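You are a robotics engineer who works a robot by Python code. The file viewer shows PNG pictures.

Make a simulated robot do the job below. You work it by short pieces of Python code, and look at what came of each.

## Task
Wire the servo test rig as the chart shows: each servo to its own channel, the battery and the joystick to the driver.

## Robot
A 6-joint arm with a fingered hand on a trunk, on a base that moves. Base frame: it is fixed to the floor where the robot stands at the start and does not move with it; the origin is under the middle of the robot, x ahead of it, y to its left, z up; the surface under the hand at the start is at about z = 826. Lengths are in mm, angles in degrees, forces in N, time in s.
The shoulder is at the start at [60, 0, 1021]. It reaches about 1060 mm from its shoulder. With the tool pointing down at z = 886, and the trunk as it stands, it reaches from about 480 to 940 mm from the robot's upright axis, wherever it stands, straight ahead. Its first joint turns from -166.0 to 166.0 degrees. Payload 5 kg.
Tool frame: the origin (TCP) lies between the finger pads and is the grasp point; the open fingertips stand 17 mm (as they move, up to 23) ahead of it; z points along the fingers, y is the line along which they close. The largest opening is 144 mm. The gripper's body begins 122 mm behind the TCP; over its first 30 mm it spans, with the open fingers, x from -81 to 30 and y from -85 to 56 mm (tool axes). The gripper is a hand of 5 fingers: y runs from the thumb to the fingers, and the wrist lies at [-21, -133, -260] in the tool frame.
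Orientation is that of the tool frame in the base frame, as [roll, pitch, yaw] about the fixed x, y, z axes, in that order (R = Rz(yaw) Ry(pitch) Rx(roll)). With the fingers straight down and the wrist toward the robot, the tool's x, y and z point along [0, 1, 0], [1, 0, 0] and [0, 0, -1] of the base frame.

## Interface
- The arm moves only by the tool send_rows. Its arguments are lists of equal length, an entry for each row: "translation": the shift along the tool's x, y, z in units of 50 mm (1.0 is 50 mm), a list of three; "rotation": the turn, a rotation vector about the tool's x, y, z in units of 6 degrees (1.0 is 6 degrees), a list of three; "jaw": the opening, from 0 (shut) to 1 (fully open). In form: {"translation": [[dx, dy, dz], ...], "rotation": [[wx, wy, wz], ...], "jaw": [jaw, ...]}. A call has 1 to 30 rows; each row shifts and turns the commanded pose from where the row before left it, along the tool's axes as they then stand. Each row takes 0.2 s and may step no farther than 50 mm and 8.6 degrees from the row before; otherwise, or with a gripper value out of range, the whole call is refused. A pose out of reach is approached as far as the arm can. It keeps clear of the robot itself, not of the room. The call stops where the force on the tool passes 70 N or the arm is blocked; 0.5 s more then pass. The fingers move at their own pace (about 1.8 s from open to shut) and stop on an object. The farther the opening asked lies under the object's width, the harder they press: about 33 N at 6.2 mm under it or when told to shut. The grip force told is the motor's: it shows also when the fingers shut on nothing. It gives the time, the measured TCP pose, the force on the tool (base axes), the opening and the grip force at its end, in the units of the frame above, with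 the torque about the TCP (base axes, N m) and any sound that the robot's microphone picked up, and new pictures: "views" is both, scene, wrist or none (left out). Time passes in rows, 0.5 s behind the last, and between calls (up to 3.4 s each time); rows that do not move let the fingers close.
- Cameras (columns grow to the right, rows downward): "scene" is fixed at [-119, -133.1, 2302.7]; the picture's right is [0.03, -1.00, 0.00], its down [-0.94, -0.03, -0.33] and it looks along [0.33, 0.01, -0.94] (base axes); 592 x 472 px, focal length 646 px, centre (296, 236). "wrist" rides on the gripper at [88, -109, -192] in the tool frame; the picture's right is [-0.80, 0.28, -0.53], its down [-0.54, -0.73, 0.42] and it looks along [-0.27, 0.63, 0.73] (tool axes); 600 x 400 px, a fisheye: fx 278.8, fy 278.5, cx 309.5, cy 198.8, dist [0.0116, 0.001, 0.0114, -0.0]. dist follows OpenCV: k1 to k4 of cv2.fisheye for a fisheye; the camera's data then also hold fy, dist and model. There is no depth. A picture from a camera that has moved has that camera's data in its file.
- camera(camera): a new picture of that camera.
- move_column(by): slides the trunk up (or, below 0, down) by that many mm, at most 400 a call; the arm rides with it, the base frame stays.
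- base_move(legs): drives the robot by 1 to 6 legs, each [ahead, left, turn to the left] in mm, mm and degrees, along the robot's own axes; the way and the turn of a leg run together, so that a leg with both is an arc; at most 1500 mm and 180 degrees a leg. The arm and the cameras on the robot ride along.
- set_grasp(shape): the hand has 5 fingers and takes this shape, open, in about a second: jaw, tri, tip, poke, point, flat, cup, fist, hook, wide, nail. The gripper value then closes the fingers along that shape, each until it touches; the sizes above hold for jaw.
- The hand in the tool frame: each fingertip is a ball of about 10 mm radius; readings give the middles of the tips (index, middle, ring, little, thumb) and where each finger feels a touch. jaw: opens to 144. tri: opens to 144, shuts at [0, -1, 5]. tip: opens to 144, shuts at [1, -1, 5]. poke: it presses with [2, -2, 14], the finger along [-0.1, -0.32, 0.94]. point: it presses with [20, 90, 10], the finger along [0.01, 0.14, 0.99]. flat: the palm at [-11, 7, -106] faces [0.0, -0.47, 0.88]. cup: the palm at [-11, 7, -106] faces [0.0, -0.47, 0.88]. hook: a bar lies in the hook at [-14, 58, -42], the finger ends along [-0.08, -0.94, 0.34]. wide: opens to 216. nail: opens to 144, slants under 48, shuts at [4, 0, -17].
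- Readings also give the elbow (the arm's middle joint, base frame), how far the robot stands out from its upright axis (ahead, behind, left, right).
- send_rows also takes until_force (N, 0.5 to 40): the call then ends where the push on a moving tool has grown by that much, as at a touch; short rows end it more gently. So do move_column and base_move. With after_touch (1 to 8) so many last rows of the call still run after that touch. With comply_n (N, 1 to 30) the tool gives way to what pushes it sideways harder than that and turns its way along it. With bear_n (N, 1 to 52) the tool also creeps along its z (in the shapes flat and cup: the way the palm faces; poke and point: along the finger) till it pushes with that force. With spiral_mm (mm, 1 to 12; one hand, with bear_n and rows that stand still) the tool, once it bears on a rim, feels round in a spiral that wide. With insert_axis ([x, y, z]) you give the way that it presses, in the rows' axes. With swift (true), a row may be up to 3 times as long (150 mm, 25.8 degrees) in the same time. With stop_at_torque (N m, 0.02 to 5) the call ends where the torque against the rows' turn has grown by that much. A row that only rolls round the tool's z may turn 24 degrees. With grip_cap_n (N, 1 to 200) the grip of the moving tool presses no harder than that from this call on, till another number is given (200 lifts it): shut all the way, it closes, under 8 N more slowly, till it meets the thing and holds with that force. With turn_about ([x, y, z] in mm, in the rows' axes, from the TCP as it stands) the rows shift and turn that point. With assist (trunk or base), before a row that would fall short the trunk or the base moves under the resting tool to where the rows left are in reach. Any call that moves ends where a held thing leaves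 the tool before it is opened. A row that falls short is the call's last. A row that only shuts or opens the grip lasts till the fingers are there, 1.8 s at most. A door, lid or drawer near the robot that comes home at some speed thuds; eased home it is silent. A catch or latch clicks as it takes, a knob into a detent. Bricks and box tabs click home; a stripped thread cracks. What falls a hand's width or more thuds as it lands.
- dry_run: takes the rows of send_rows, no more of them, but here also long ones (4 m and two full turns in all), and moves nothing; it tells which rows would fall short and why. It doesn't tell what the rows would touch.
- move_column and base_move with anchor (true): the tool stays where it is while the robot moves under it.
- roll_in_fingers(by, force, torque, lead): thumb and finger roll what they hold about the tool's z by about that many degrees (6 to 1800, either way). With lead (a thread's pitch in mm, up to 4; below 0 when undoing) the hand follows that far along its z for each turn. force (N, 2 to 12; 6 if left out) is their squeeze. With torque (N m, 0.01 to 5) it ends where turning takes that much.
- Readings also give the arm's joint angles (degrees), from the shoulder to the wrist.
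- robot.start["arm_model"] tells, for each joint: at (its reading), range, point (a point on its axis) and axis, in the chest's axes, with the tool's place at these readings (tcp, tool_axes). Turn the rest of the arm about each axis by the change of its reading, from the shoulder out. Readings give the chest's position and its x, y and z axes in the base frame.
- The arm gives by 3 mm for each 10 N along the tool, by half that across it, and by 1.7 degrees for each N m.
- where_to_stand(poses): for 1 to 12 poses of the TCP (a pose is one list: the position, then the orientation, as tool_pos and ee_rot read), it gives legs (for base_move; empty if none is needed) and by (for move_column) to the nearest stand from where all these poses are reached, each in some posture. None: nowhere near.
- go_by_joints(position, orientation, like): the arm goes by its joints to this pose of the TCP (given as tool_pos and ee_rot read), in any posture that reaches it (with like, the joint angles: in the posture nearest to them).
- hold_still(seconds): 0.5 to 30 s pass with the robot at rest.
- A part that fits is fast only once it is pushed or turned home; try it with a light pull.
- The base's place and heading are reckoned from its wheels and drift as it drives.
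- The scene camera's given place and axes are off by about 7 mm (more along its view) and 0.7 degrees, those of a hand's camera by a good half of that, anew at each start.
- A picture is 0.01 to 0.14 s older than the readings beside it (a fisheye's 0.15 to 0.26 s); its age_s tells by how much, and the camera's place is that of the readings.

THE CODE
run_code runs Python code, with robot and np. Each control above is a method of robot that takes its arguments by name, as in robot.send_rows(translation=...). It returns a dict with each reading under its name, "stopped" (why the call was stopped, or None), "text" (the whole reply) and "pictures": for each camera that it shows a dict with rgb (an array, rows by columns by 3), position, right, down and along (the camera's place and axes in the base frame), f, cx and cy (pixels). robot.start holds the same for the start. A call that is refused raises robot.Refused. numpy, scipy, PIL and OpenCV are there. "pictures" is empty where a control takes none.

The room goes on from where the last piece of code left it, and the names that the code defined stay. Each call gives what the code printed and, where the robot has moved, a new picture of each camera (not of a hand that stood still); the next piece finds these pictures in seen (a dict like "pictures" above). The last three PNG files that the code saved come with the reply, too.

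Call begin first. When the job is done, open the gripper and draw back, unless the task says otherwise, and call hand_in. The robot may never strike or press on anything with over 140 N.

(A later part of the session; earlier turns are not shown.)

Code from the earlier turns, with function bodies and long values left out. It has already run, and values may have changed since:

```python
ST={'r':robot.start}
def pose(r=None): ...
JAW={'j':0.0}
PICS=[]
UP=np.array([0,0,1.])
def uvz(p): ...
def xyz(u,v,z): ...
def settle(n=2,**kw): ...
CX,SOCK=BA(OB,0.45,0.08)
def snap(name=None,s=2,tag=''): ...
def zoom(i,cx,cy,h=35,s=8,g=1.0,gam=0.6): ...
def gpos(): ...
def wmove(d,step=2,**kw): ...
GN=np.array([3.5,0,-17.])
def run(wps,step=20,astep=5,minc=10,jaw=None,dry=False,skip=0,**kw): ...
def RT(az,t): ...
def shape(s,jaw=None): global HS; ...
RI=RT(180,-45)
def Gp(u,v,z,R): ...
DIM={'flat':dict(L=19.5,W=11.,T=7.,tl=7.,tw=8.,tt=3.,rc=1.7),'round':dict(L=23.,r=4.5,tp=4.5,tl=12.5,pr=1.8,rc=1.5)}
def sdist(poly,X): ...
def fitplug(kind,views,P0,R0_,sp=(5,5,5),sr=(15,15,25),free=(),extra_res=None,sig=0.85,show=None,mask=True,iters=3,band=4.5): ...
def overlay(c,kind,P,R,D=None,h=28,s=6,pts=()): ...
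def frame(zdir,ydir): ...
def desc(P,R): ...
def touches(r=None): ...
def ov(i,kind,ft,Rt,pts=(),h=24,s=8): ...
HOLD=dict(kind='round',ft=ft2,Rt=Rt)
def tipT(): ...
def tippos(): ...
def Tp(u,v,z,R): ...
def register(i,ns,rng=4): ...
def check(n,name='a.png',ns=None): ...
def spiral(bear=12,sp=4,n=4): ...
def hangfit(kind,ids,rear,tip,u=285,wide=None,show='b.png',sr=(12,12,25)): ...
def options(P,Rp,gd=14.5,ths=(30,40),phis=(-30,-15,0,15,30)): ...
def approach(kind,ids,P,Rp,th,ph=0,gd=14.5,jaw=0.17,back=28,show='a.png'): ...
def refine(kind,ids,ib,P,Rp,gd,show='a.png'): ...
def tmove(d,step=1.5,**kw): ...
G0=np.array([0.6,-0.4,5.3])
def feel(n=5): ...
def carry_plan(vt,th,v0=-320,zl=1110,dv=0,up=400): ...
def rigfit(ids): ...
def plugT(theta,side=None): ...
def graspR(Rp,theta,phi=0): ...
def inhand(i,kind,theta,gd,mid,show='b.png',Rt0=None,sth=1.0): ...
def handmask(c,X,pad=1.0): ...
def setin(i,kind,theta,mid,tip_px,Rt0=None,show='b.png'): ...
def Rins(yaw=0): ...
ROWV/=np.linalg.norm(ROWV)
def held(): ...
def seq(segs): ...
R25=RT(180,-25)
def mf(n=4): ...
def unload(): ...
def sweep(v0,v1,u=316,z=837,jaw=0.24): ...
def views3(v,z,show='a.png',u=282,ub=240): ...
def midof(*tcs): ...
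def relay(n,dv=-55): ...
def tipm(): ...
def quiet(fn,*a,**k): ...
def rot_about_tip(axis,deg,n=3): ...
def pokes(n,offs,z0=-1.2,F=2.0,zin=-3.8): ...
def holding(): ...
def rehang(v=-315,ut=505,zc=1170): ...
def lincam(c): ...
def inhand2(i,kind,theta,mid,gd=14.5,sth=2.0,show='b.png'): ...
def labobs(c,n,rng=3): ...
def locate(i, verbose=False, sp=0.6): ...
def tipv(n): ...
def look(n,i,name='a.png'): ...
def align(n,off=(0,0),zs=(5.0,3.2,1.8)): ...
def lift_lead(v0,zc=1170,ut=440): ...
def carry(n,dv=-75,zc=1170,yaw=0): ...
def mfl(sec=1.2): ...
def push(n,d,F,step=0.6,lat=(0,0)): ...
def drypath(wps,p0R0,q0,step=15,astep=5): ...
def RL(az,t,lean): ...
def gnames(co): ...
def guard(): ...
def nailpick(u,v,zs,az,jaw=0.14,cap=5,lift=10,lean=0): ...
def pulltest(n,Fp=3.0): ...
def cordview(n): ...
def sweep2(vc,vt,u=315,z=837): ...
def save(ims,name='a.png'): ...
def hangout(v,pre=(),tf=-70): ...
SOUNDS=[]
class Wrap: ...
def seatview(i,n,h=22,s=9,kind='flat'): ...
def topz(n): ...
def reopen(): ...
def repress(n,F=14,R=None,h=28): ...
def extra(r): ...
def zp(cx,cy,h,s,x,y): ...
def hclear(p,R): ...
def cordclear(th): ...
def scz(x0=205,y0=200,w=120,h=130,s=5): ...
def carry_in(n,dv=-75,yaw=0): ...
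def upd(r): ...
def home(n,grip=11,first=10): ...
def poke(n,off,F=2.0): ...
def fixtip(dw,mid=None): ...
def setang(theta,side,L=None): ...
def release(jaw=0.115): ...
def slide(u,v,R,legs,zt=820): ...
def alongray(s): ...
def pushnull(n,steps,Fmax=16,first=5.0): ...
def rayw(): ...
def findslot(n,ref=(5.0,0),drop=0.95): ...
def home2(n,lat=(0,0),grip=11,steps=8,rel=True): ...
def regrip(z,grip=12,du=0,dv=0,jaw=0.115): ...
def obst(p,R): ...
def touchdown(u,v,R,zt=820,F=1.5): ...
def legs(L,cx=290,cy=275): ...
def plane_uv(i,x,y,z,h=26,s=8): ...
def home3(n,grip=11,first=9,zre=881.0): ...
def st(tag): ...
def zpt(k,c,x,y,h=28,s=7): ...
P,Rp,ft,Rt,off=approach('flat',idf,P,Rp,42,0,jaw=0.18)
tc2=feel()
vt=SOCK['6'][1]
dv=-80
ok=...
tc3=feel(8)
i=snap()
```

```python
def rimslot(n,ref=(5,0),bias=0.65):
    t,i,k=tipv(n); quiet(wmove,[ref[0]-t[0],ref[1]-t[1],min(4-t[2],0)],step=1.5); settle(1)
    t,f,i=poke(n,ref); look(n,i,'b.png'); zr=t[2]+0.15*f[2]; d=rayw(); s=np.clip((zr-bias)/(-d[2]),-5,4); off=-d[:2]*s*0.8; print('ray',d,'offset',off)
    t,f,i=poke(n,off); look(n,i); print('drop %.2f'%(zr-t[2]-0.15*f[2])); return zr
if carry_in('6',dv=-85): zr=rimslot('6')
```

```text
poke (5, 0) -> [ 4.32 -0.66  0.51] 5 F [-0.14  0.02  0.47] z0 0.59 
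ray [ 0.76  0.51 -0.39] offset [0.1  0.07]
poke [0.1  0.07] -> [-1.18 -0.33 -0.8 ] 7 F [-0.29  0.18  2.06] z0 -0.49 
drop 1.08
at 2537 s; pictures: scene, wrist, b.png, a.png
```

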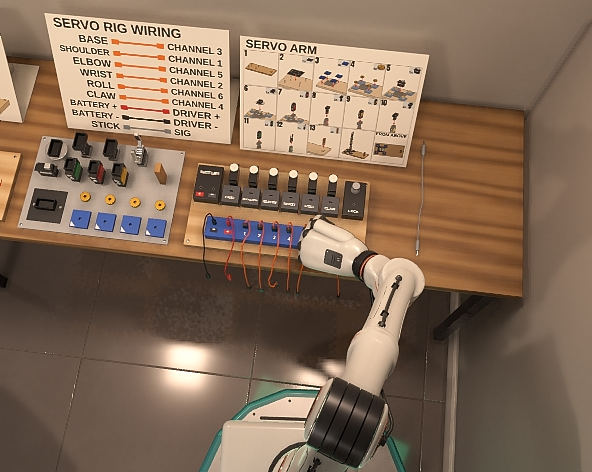

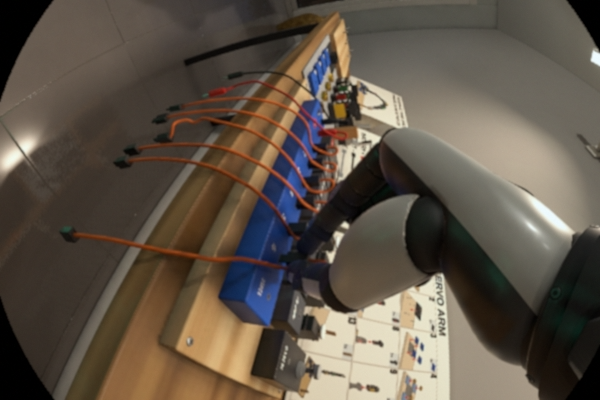

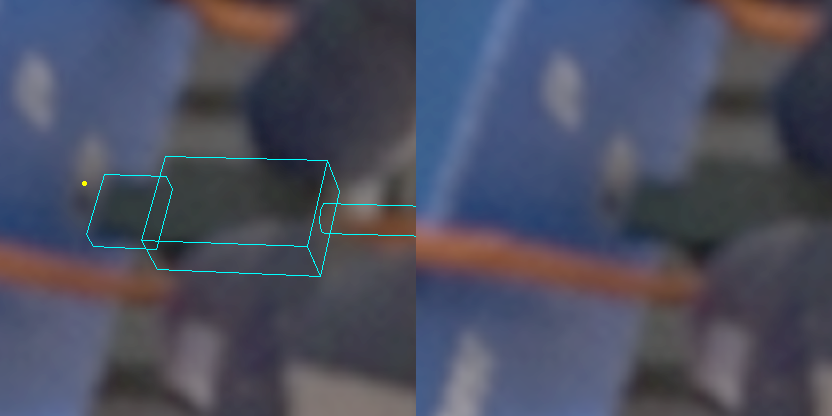

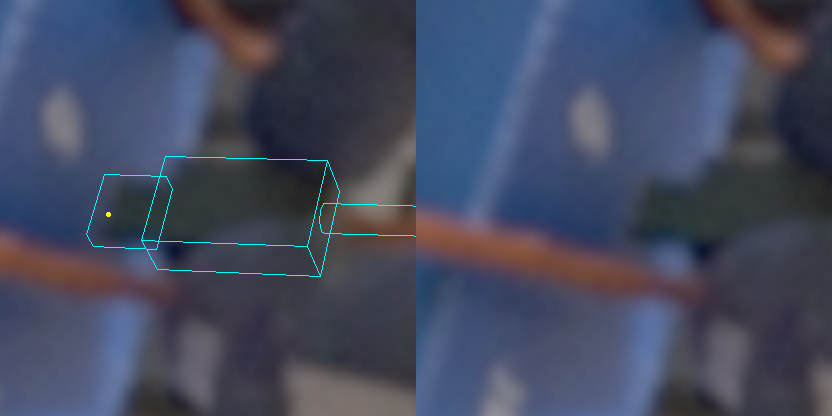

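```python
quiet(wmove,[0.6,0.1,0],step=0.6); ok=home3('6',grip=12,first=10)
```

```text
push 10 11 -> [-0.72 -0.64 -1.94] 5 F [-0.52 -0.96  3.28] stop [1.0, 4.8, 5.9] [0.1, -6.7, 3.7]
[ 388.03 -130.24  886.77] []
at 2541 s; pictures: scene, wrist, a.png
```

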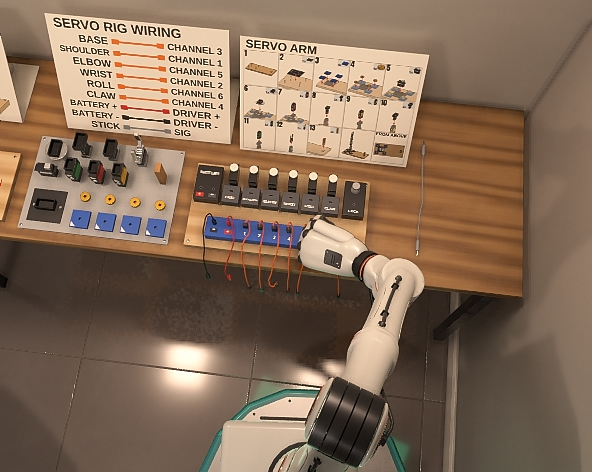

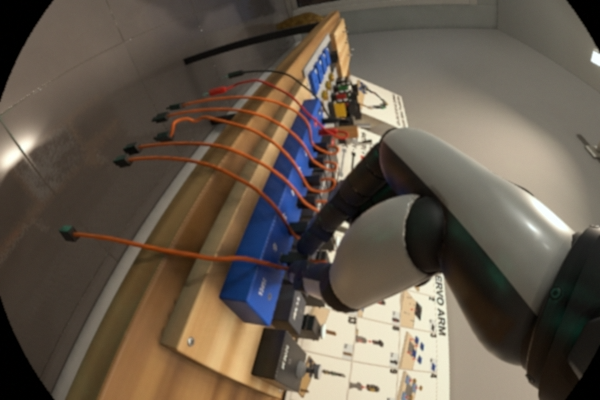

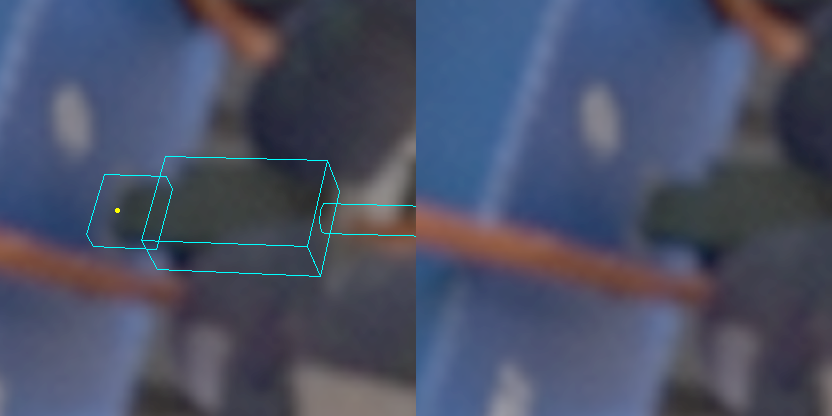

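```python
k0=len(SOUNDS); settle(1,jaw=0,grip_cap_n=20); r=quiet(wmove,[0,0,-12],step=1.5,until_force=18); print(r['stopped']); st('pushed'); i=snap(); look('6',i)
```

```text
None
pushed [ 384.92 -128.92  881.09] [-3.2   0.79 15.25] [0.8, 6.9, 4.7] [-2.1, -5.6, 3.3] []
at 2544 s; pictures: scene, wrist, a.png
```

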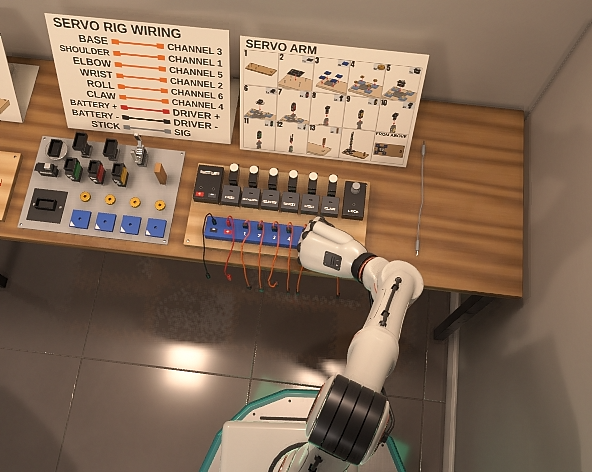

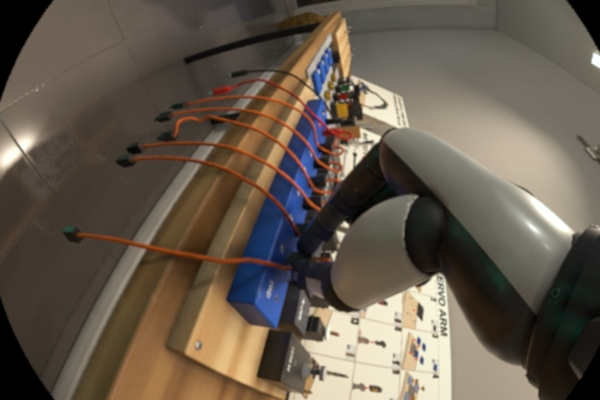

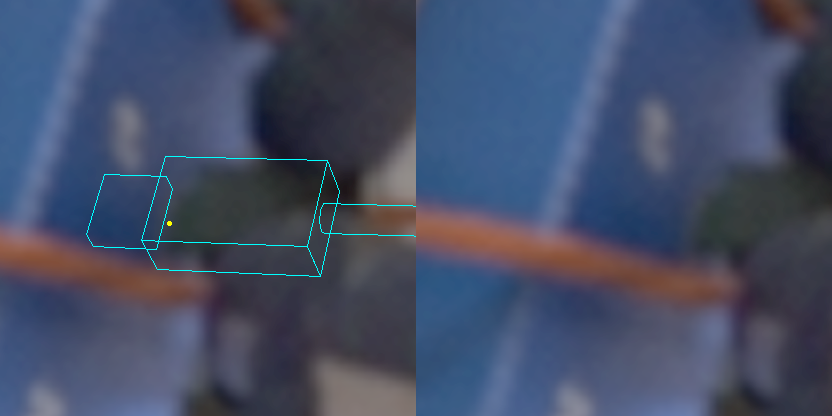

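```python
r=quiet(wmove,[-1.0,0.2,-3.5],step=1.3,until_force=7); print(r['stopped']); f=st('pushed'); i=snap(); look('6',i)
```

```text
None
pushed [ 385.73 -129.85  877.8 ] [-3.82 -0.3  17.83] [-0.2, 7.3, 5.2] [-2.4, -5.6, 3.6] []
at 2546 s; pictures: scene, wrist, a.png
```

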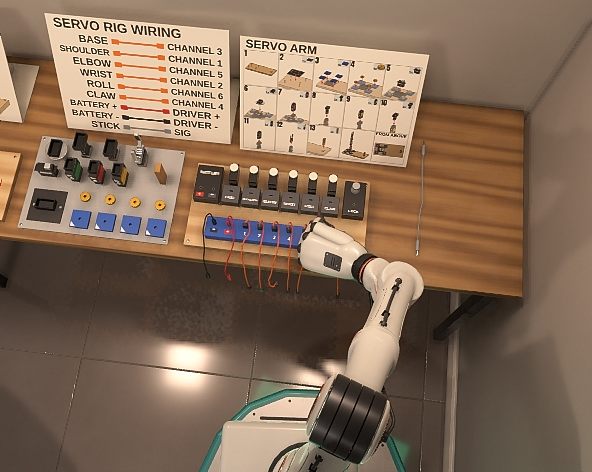

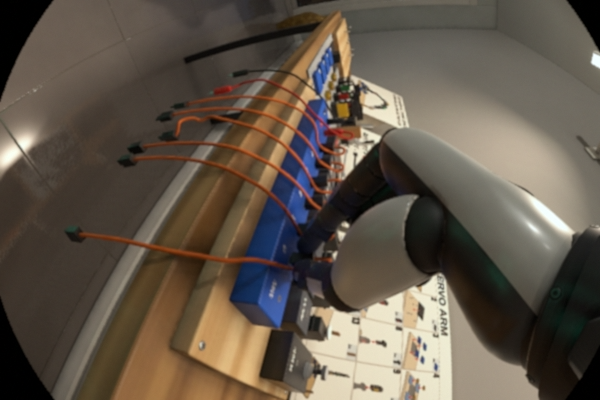

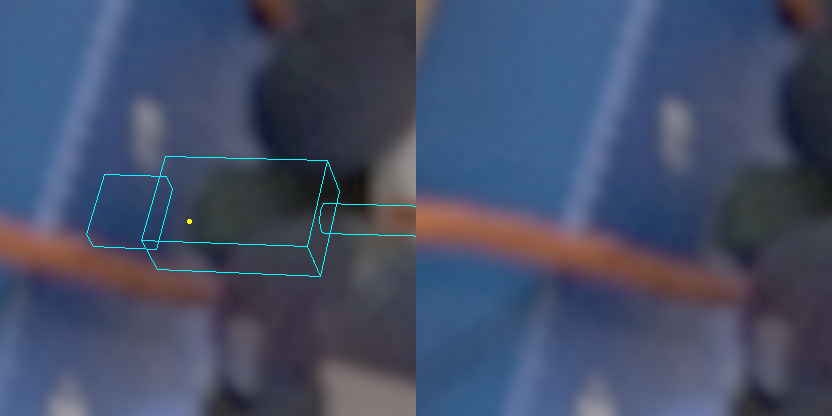

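```python
ia=regrip(881.0,grip=20)
if len(SOUNDS)==k0:
    r=quiet(wmove,[-0.8,0,-9],step=1.5,until_force=20); print(r['stopped']); f=st('pushed')
i=snap(); save([zoom(k,292,256,24,8) for k in (ia,i)],'a.png')
```

```text
touch [ 6.2   5.77  6.13  1.73 -6.07  5.27] tips [  6.6  11.    7.    0.7 -14.7   4.2] rel [-0.4  -5.23 -0.87  1.03  8.63  1.07] w 3.2 g 19.6
[ 387.26 -127.2   882.28] [1.18 1.34 3.37]
None
pushed [ 386.34 -128.99  880.5 ] [-0.43  0.48 12.21] [5.6, 7.2, 6.8] [0.6, -5.6, 4.6] []
at 2559 s; pictures: scene, wrist, a.png
```

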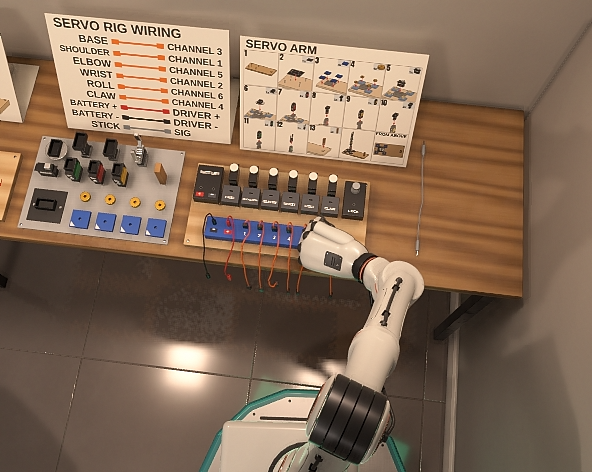

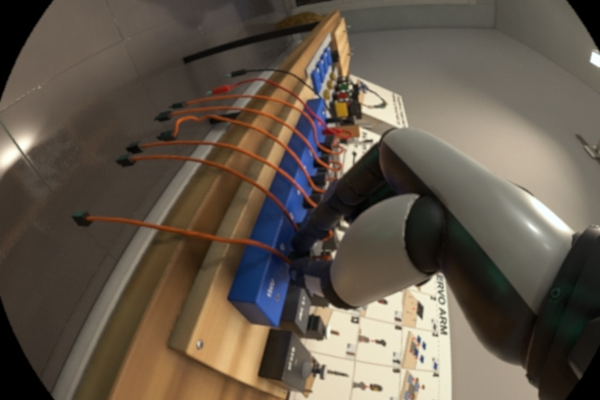

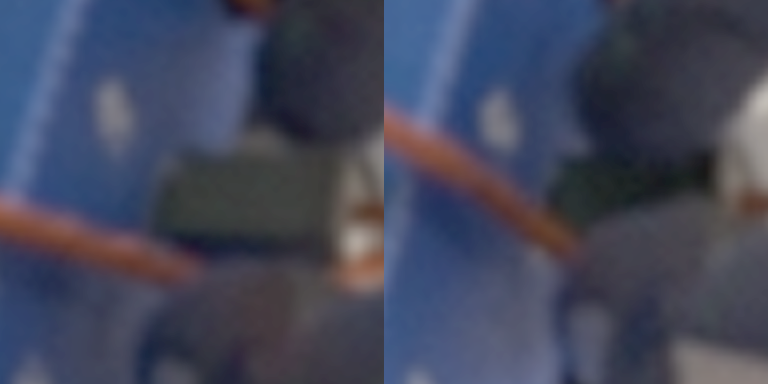

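```python
r=quiet(wmove,[0,0,-4.5],step=1.5,until_force=9); print(r['stopped']); f=st('pushed'); i=snap(); save([zoom(i,292,256,24,8)],'a.png')
```

```text
stopped in row 3: the force on the tool changed by as much as was asked; the commanded pose now lies on the row's line, as far along as the tool got
pushed [ 385.28 -129.68  880.08] [-0.94 -1.93  3.76] [5.5, 6.0, 5.9] [-0.2, -4.9, 4.8] []
at 2561 s; pictures: scene, wrist, a.png
```

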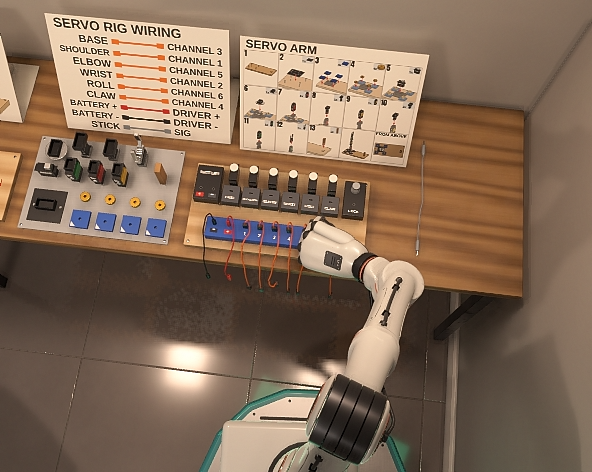

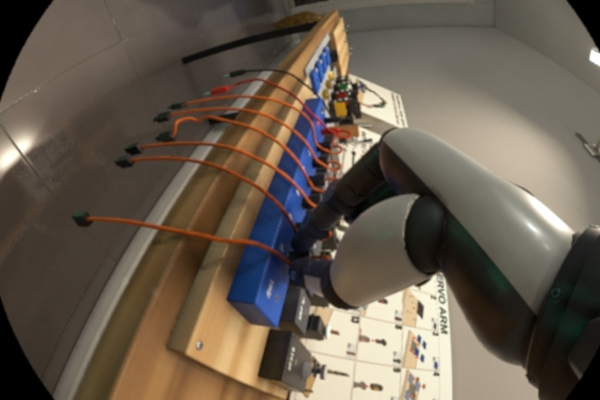

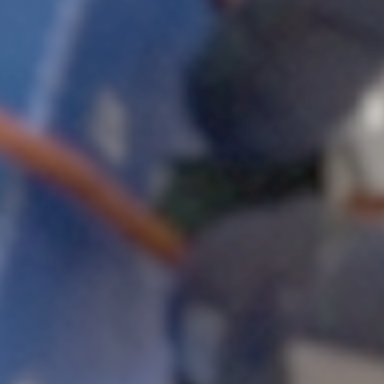

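```python
settle(1,grip_cap_n=8); print(release(),SOUNDS[k0:]); ims=[]
for n in ('6','5','4'):
    s_=SOCK[n]; run([Gp(345,s_[1]-20,915,RT(180,-48))],minc=3,jaw=0.3); settle(3); i=snap()
    Pn,k=seatview(i,n); print(n,k,uvz(Pn)-s_)
    ims.append(overlay(PICS[i],'flat',Pn,frame(-UP,ROWV),h=22,s=9))
save(ims,'a.png')
```

```text
True []
6 7 [-0.37 -0.53  0.09]
5 10 [-0.24  0.05 -0.3 ]
4 9 [-1.85  0.01  0.41]
at 2572 s; pictures: scene, wrist, a.png
```

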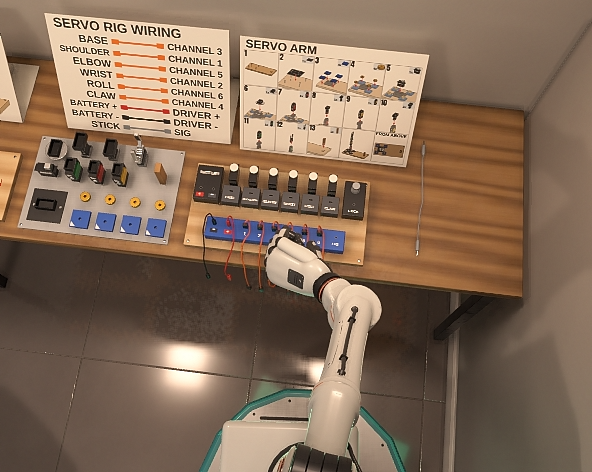

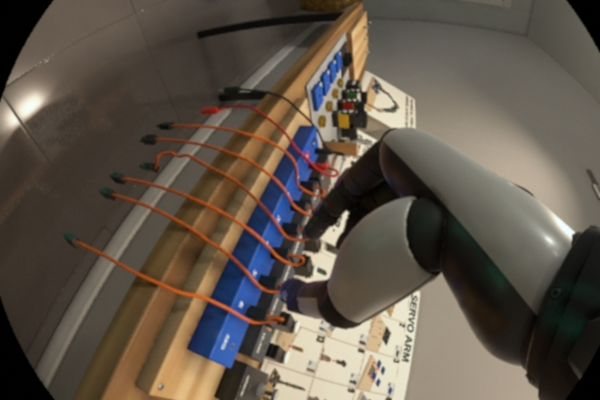

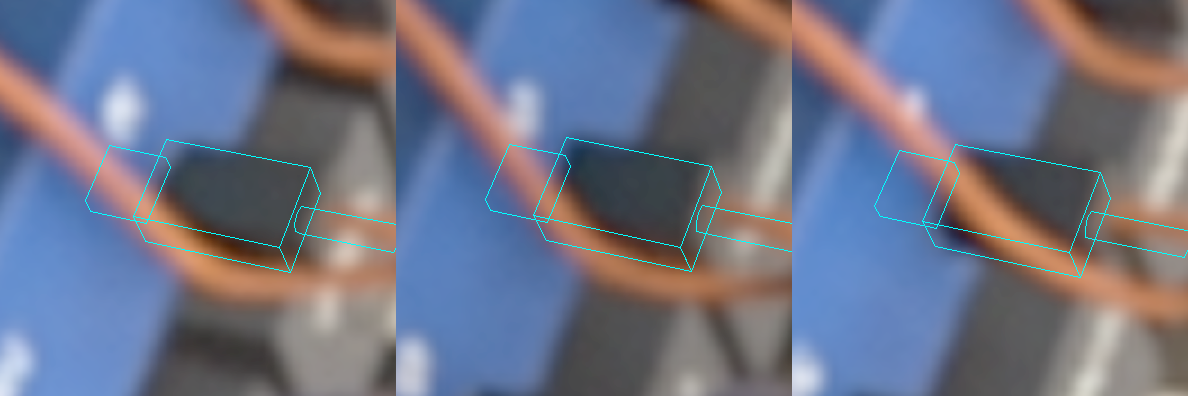

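```python
run([Gp(320,-100,960,RT(180,-30)),Gp(340,-125,990,RT(180,-8))],minc=10)
r=upd(robot.set_grasp(shape='poke')); r=settle(3,jaw=JAW['j']); print(r['fingertips'],r['width']); r=settle(4,jaw=0.0,grip_cap_n=30); print(r['fingertips'],r['width'],r['gripper_force'])
```

```text
[[3.8, -1.4, 3.8], [-13.8, -5.1, -67.2], [-36.0, -9.9, -77.9], [-52.5, -12.3, -87.8], [8.5, -3.8, -58.0]] 0.2
[[3.8, -1.4, 3.8], [-13.8, -5.1, -67.2], [-36.0, -9.9, -77.9], [-52.5, -12.3, -87.8], [8.5, -3.8, -58.0]] 0.2 0.0
at 2582 s; pictures: scene, wrist
```

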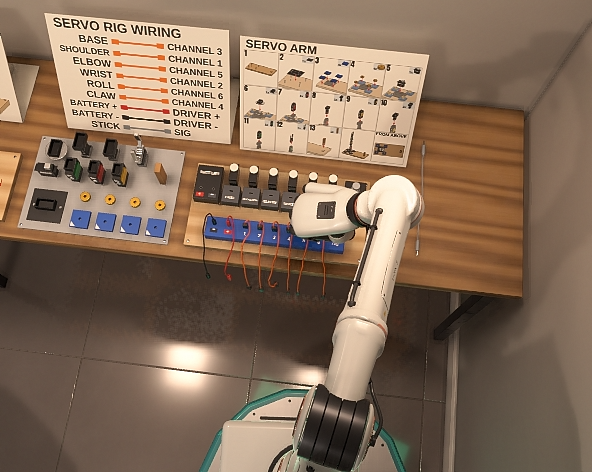

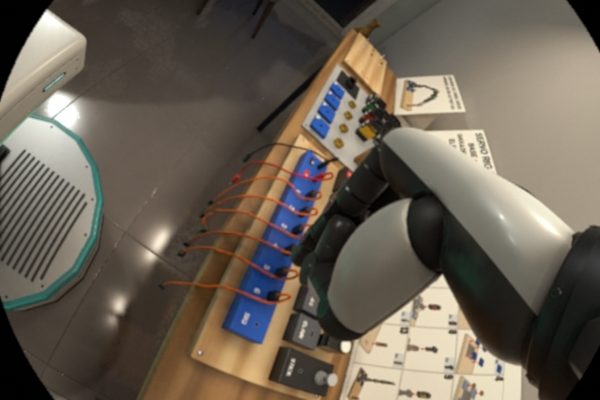

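```python
PK=np.array([3.2,-1.2,4.2])
def Kp(u,v,z,R): return (xyz(u,v,z)-R@PK,R)
def kpos(): p,R=pose(); return uvz(p+R@PK)
def pokeat(n,dv=8.0,du=0,R=None,h=42):
    s_=SOCK[n]; R=RT(180,-6) if R is None else R
    run([Kp(s_[0]+du,s_[1]+dv+2,s_[2]+75,R)],minc=3); run([Kp(s_[0]+du,s_[1]+dv+1,s_[2]+h+6,R)],minc=-5,step=5,until_force=3); settle(2)
    for it in range(3):
        i=snap(); Pn,k=seatview(i,n); p,R_=PICS[i]['pose']; e=uvz(Pn)+[du,dv,h-2*it]-uvz(p+R_@PK); print(k,e)
        if np.linalg.norm(e[:2])<0.7: break
        quiet(wmove,e*[.8,.8,1],step=1,until_force=3); settle(1)
    r=quiet(wmove,[0,0,-18],step=1,until_force=2.5); print(kpos()-uvz(Pn),mfl(0.5),touches()); i=snap()
    save([overlay(PICS[i],'flat',Pn,frame(-UP,ROWV),h=30,s=8)],'a.png')
pokeat('6')
```

```text
10 [-3.41 -4.15 -5.52]
11 [-1.18 -0.87 -1.96]
11 [ 0.21 -0.44 -2.1 ]
[ 0.61  9.43 29.21] [-0.29  0.33  1.09] [[3.7, -3.1, 11.6], None, None, None, None]
at 2595 s; pictures: scene, wrist, a.png
```

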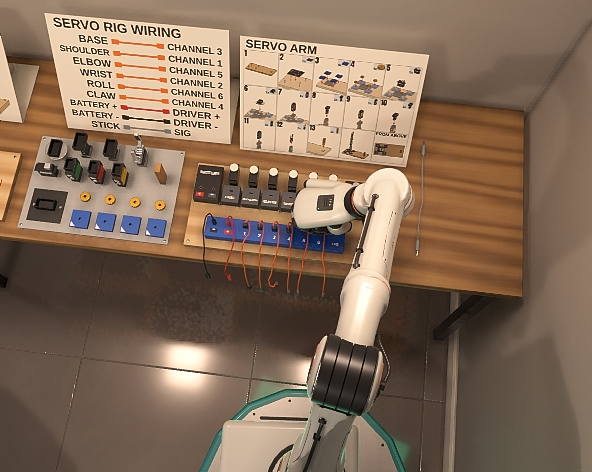

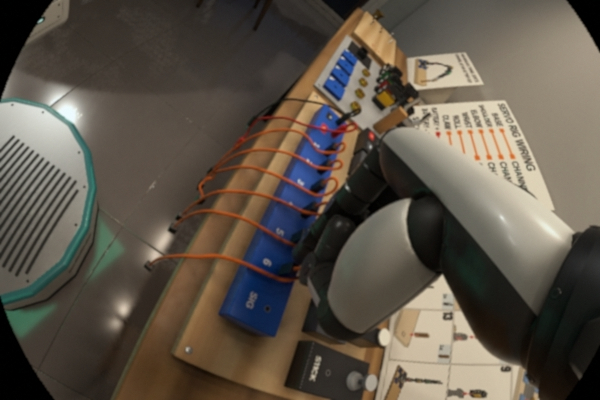

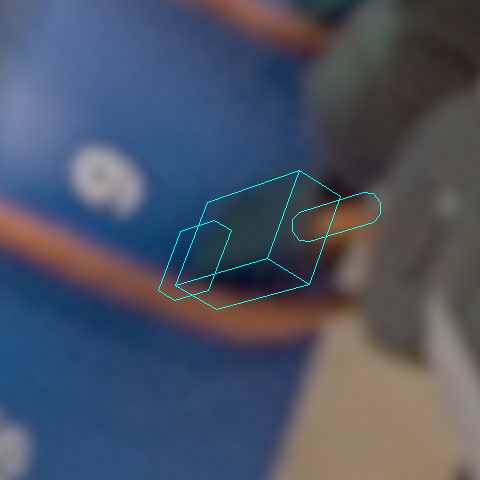

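```python
k0=len(SOUNDS); r=quiet(wmove,[0,-1.5,-16],step=1.2,until_force=24); print(r['stopped']); print(kpos()-SOCK['6'],mfl(0.5),touches(),SOUNDS[k0:]); i=snap()
save([overlay(PICS[i],'flat',seatview(i,'6')[0],frame(-UP,ROWV),h=30,s=8)],'a.png')
```

```text
None
[-0.47  4.8  15.5 ] [-0.11  4.49  1.92] [[2.9, -4.2, 5.2], None, None, None, None] []
at 2599 s; pictures: scene, wrist, a.png
```

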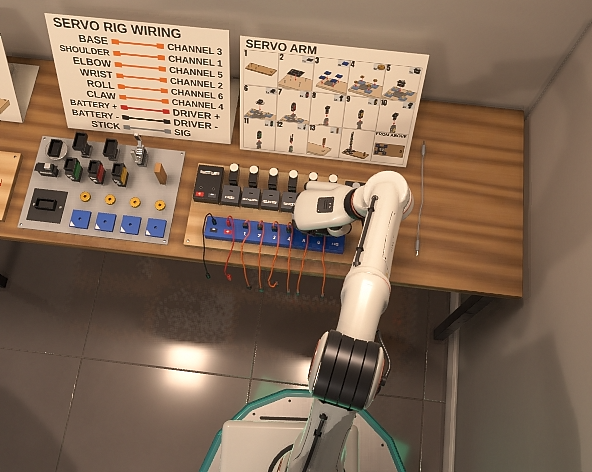

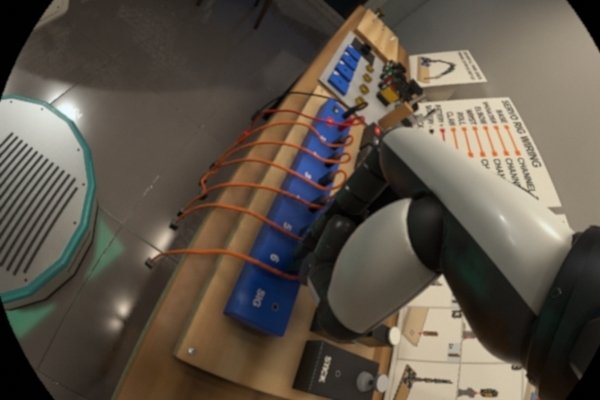

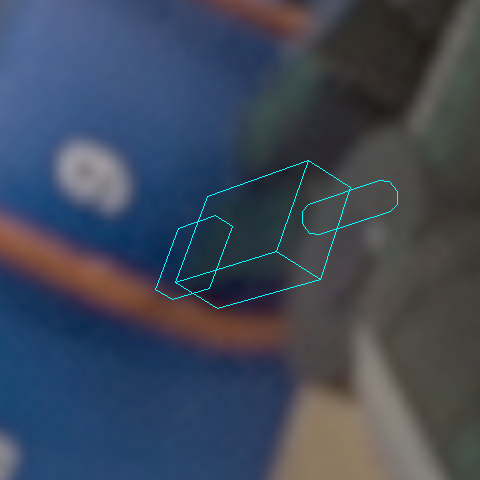

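```python
names='pose,gpos,npos,kpos,qnow,touches,feel,settle,mf,mfl,quiet,st,wmove,tmove,movel,goj,ik,run,seq,RT,RL,Gp,N,Tp,Kp,shape,snap,scene,scz,zoom,zp,og,front,save,tri,overlay,ov,clearance,obst,hclear,nailpick,hangout,views3,hangfit,fitplug,options,graspR,approach,refine,midof,inhand2,fixtip,setang,alongray,Rins,lift_lead,carry,carry_in,align,tipv,look,seatview,poke,rimslot,findslot,push,pushnull,home,home3,regrip,unload,release,cordview,sweep2,slide,touchdown,legs,pokeat,rehang,rigfit,held,holding,guard,upd'.split(',')
print(SOUNDS[-10:])
print(uvz(kpos())-uvz(SOCK['6']))
```

```text
pose (r=None)
gpos ()
npos ()
kpos ()
qnow ()
touches (r=None)
feel (n=5)
settle (n=2, **kw)
mf (n=4)
mfl (sec=1.2)
quiet (fn, *a, **k)
st (tag)
wmove (d, step=2, **kw)
tmove (d, step=1.5, **kw)
movel (p1, R1=None, step=25, astep=6, jaw=None, minc=15, check=True, **kw)
goj (p, R, qi=None, minc=15, jaw=None, dry=False, step=35, astep=6.5)
ik (p, R, qi, ch=None)
run (wps, step=20, astep=5, minc=10, jaw=None, dry=False, skip=0, **kw)
seq (segs)
RT (az, t)
RL (az, t, lean)
Gp (u, v, z, R)
N (u, v, z, R)
Tp (u, v, z, R)
Kp (u, v, z, R)
shape (s, jaw=None)
snap (name=None, s=2, tag='')
scene ()
scz (x0=205, y0=200, w=120, h=130, s=5)
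zoom (i, cx, cy, h=35, s=8, g=1.0, gam=0.6)
zp (cx, cy, h, s, x, y)
og (i, u0, u1, v0, v1, z, s=6, step=10, gam=0.7)
front (cam, u, v0, v1, z0, z1, s=6, step=10, gam=0.7, grid=True)
save (ims, name='a.png')
tri (obs)
overlay (c, kind, P, R, D=None, h=28, s=6, pts=())
ov (i, kind, ft, Rt, pts=(), h=24, s=8)
clearance (p, R, q=None)
obst (p, R)
hclear (p, R)
nailpick (u, v, zs, az, jaw=0.14, cap=5, lift=10, lean=0)
hangout (v, pre=(), tf=-70)
views3 (v, z, show='a.png', u=282, ub=240)
hangfit (kind, ids, rear, tip, u=285, wide=None, show='b.png', sr=(12, 12, 25))
fitplug (kind, views, P0, R0_, sp=(5, 5, 5), sr=(15, 15, 25), free=(), extra_res=None, sig=0.85, show=None, mask=True, iters=3, band=4.5)
options (P, Rp, gd=14.5, ths=(30, 40), phis=(-30, -15, 0, 15, 30))
graspR (Rp, theta, phi=0)
approach (kind, ids, P, Rp, th, ph=0, gd=14.5, jaw=0.17, back=28, show='a.png')
refine (kind, ids, ib, P, Rp, gd, show='a.png')
midof (*tcs)
inhand2 (i, kind, theta, mid, gd=14.5, sth=2.0, show='b.png')
fixtip (dw, mid=None)
setang (theta, side, L=None)
alongray (s)
Rins (yaw=0)
lift_lead (v0, zc=1170, ut=440)
carry (n, dv=-75, zc=1170, yaw=0)
carry_in (n, dv=-75, yaw=0)
align (n, off=(0, 0), zs=(5.0, 3.2, 1.8))
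tipv (n)
look (n, i, name='a.png')
seatview (i, n, h=22, s=9, kind='flat')
poke (n, off, F=2.0)
rimslot (n, ref=(5, 0), bias=0.65)
findslot (n, ref=(5.0, 0), drop=0.95)
push (n, d, F, step=0.6, lat=(0, 0))
pushnull (n, steps, Fmax=16, first=5.0)
home (n, grip=11, first=10)
home3 (n, grip=11, first=9, zre=881.0)
regrip (z, grip=12, du=0, dv=0, jaw=0.115)
unload ()
release (jaw=0.115)
cordview (n)
sweep2 (vc, vt, u=315, z=837)
slide (u, v, R, legs, zt=820)
touchdown (u, v, R, zt=820, F=1.5)
legs (L, cx=290, cy=275)
rehang (v=-315, ut=505, zc=1170)
rigfit (ids)
held ()
holding ()
guard ()
upd (r)
[(1558.1, 'heard: snap'), (1711.5, 'heard: snap'), (1915.6, 'heard: snap'), (1962.6, 'heard: snap'), (2120.8, 'heard: snap')]
[-0.89  5.15 15.3 ]
at 2599 s; pictures: none, as the robot has not moved
```

```python
k0=len(SOUNDS)
wmove([0,6,0.5],step=1.5); print(kpos()-SOCK['6'],mfl(0.5),touches())
wmove([0,0,26],step=3,until_force=3); print(kpos()-SOCK['6'],mfl(0.5),touches())
i=snap(); Pn,k=seatview(i,'6'); print(k, uvz(Pn)-SOCK['6'])
```

```text
[-1.81 12.7  14.7 ] [-0.05  0.43 -0.17] None
[-2.89 11.5  40.1 ] [0.03 0.   0.07] None
12 [-2.15 -0.68 -0.17]
at 2604 s; pictures: scene, wrist
```

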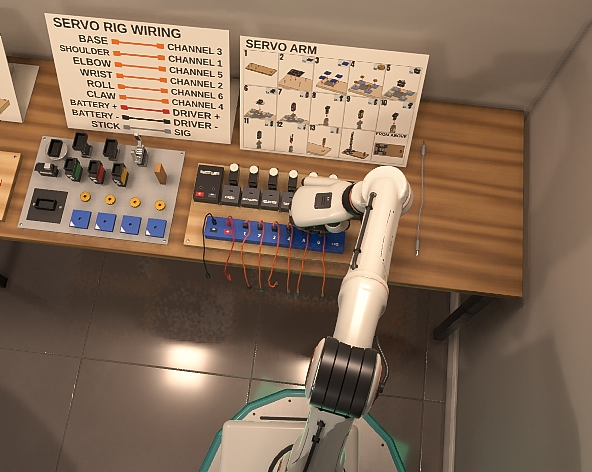

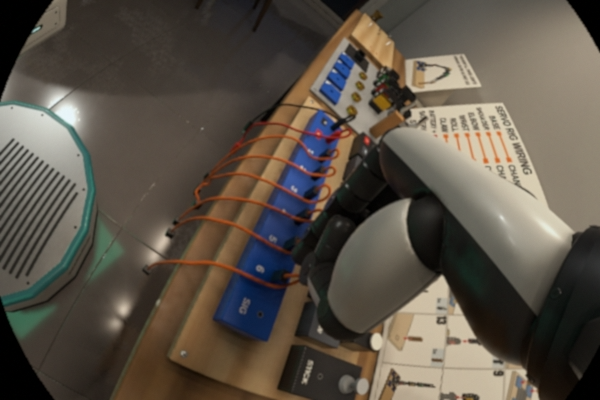

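```python
print(DIM,G0,GN,uvz(RI[:,2]))
wmove([0,0,45],step=8); shape('tip',0.15); s_=SOCK['6']; Rs=RT(180,-12)
run([Gp(s_[0],s_[1],930,Rs)],minc=3,grip_cap_n=18); settle(2)
print(obst(*Gp(s_[0],s_[1],888,Rs)))
i=snap(); Pn,k=seatview(i,'6'); print(uvz(Pn)-s_,k,ST['r']['width'],ST['r']['fingertips'])
save([overlay(PICS[i],'flat',Pn,frame(-UP,ROWV),h=45,s=7)],'a.png')
```

```text
{'flat': {'L': 19.0, 'W': 11.3, 'T': 6.0, 'tl': 7.6, 'tw': 8.2, 'tt': 2.5, 'rc': 1.7}, 'round': {'L': 21.5, 'r': 4.5, 'tp': 4.5, 'tl': 13.0, 'pr': 2.0, 'rc': 1.5}} [ 0.6 -0.4  5.3] [  3.5   0.  -17. ] [ 0.71 -0.   -0.71]
{'knob': (113, 1), 'servos': (88, 12), 'box': (51, 1), 'board': (40, 1), 'chart': (215, 14)}
[-1.16 -0.89 -0.42] 11 19.6 [[1.0, 18.8, 5.5], [-13.8, -5.1, -67.2], [-36.0, -9.9, -77.9], [-50.9, -12.5, -87.8], [0.6, -21.9, 4.9]]
at 2611 s; pictures: scene, wrist, a.png
```

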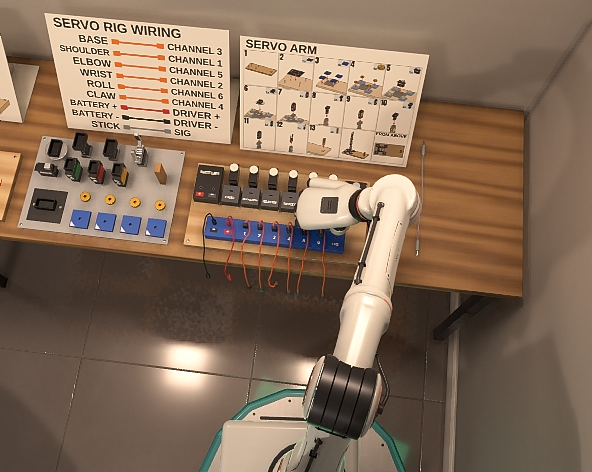

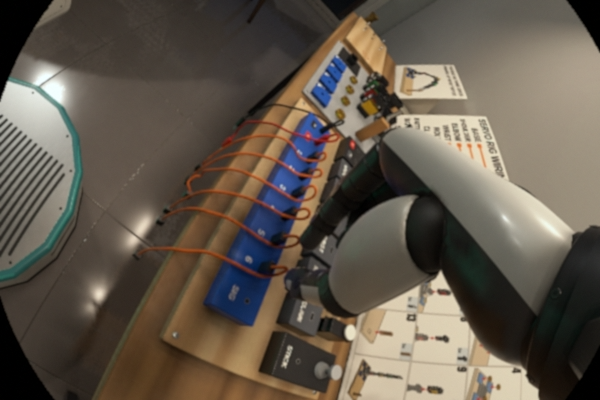

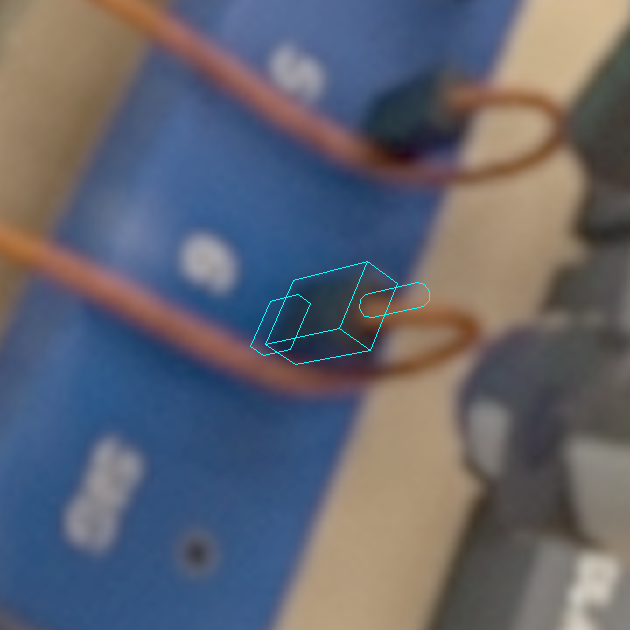

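```python
s_=SOCK['6']; ids=[]
for w in [Gp(372,s_[1]-5,925,RT(180,-35)),Gp(350,s_[1]+45,925,RT(180,-42)),Gp(345,s_[1]-45,915,RT(180,-42))]:
    run([w],minc=3); settle(2); ids.append(snap())
ims=[]
for i in ids:
    Pn,k=seatview(i,'6'); P5,k=seatview(i,'5'); ims.append(np.vstack([overlay(PICS[i],'flat',Pn,frame(-UP,ROWV),h=22,s=10),overlay(PICS[i],'flat',P5,frame(-UP,ROWV),h=22,s=10)]))
save(ims,'a.png')
P,Rp,D,e=fitplug('flat',ids,xyz(*s_),frame(-UP,ROWV),sp=(3,3,3),sr=(10,10,10),show='b.png'); print(desc(P,Rp),e)
```

```text
front [ 383.7  -132.16  864.07] axis [-0.48 -0.16 -0.86] wide [-0.26  0.97 -0.04] 23.74130182302222
at 2617 s; pictures: scene, wrist, a.png, b.png
```

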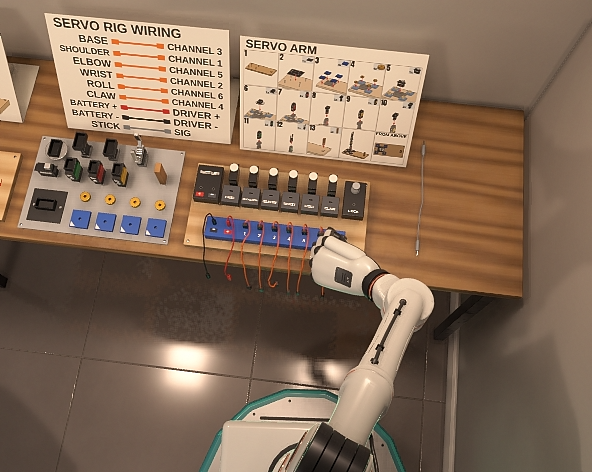

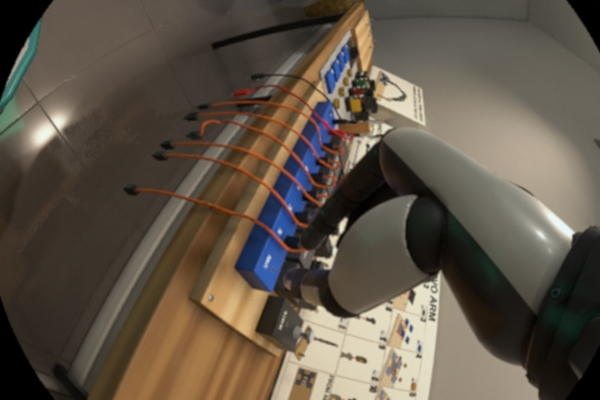

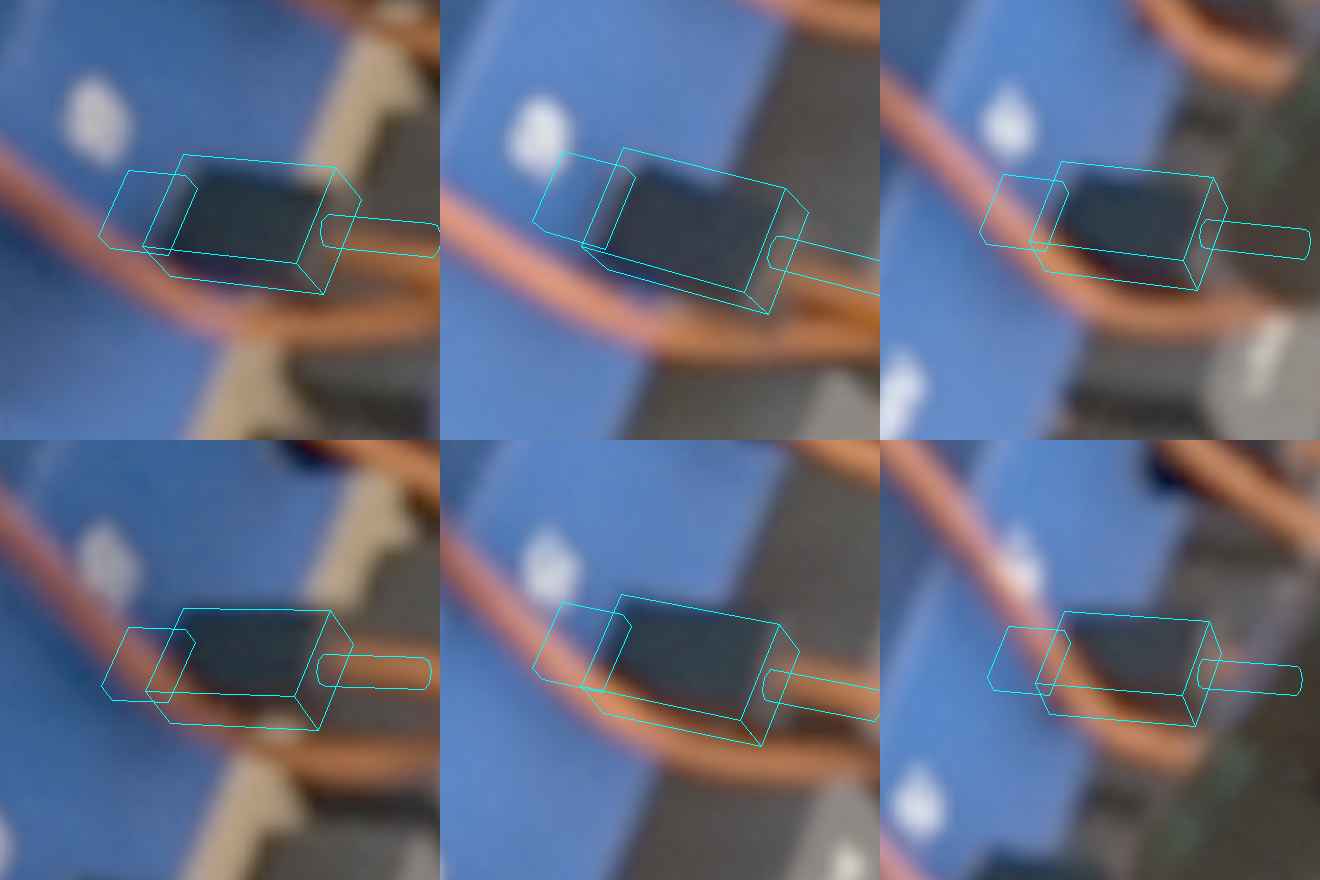

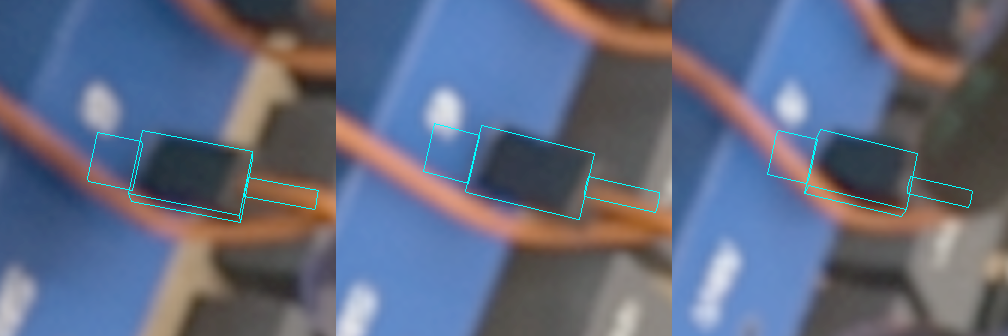

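```python
s_=SOCK['6']; Rs=RT(180,-15)
run([Gp(380,s_[1]-10,940,RT(180,-25)),Gp(s_[0]+2,s_[1]-2,930,Rs)],minc=3,jaw=0.125); settle(2)
i=snap(); Pn,k=seatview(i,'6'); e=uvz(Pn)+[1,-1.5,0]-gpos(); e[2]=0; print(e); wmove(e*0.8); settle(1)
r=wmove([0,0,897-gpos()[2]],step=2,until_force=2.5); settle(2); print(r['stopped'],gpos(),mfl(0.5),touches())
i=snap(); Pn,k=seatview(i,'6'); p,R=PICS[i]['pose']; print(uvz(p+R@G0)-uvz(Pn),k,ST['r']['width'],ST['r']['fingertips'])
save([overlay(PICS[i],'flat',Pn,frame(-UP,ROWV),h=35,s=9)],'a.png')
```

```text
[-3.42 -0.38  0.  ]
None [ 388.1  -131.81  895.93] [ 0.12  0.38 -0.09] None
[ 1.83 -0.94 31.82] 12 17.5 [[1.2, 17.9, 5.9], [-13.8, -5.1, -67.2], [-36.0, -9.9, -77.9], [-51.0, -11.9, -87.3], [0.3, -20.2, 3.8]]
at 2625 s; pictures: scene, wrist, a.png
```

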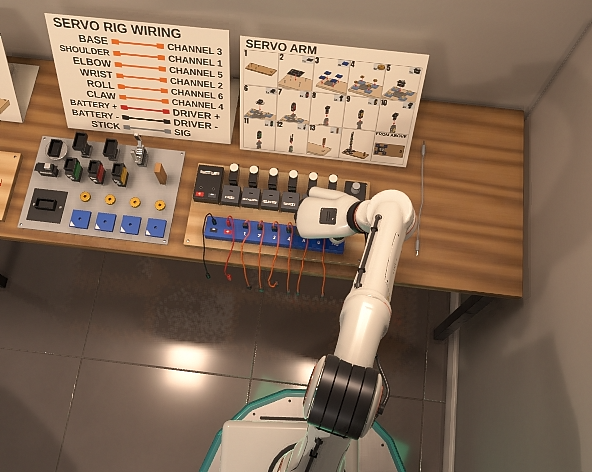

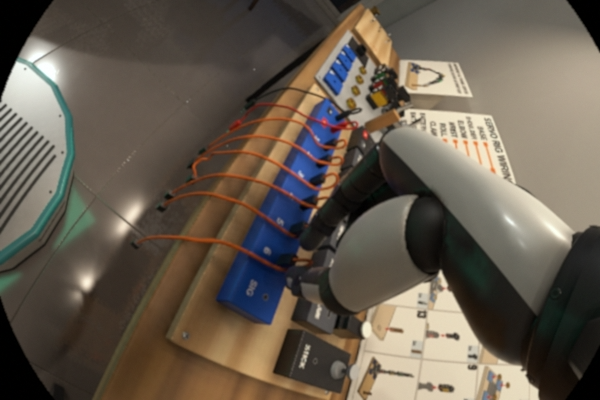

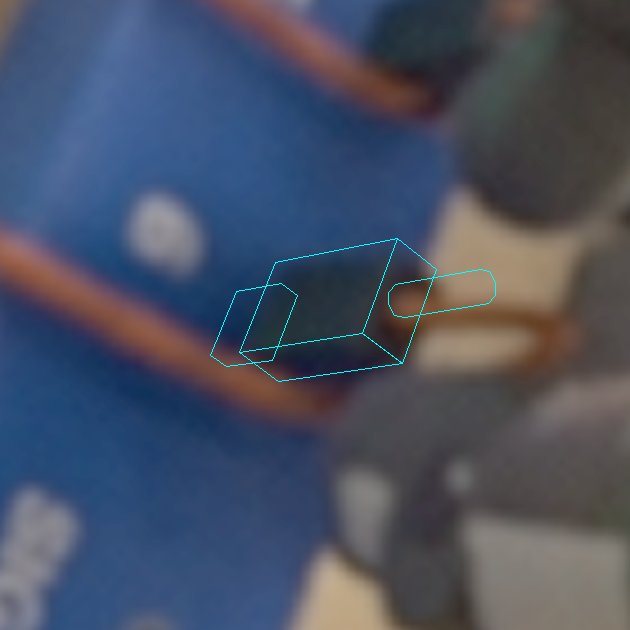

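```python
wmove([-1.5,-0.7,0]); settle(4,jaw=0.058,grip_cap_n=16); settle(1); print(gpos(),mfl(0.5),touches())
i=snap(); Pn,k=seatview(i,'6'); p,R=PICS[i]['pose']; print(uvz(p+R@G0)-uvz(Pn),k,ST['r']['width'],ST['r']['fingertips'],ST['r']['gripper_force'])
save([overlay(PICS[i],'flat',Pn,frame(-UP,ROWV),h=35,s=9)],'a.png')
```

```text
[ 387.23 -132.19  897.33] [0.26 0.2  0.45] None
[ 0.78 -1.99 32.06] 12 6.6 [[2.1, 12.8, 4.6], [-11.8, -5.2, -69.5], [-34.9, -9.1, -80.9], [-51.1, -11.3, -89.9], [0.4, -11.7, 4.1]] 0.0
at 2629 s; pictures: scene, wrist, a.png
```

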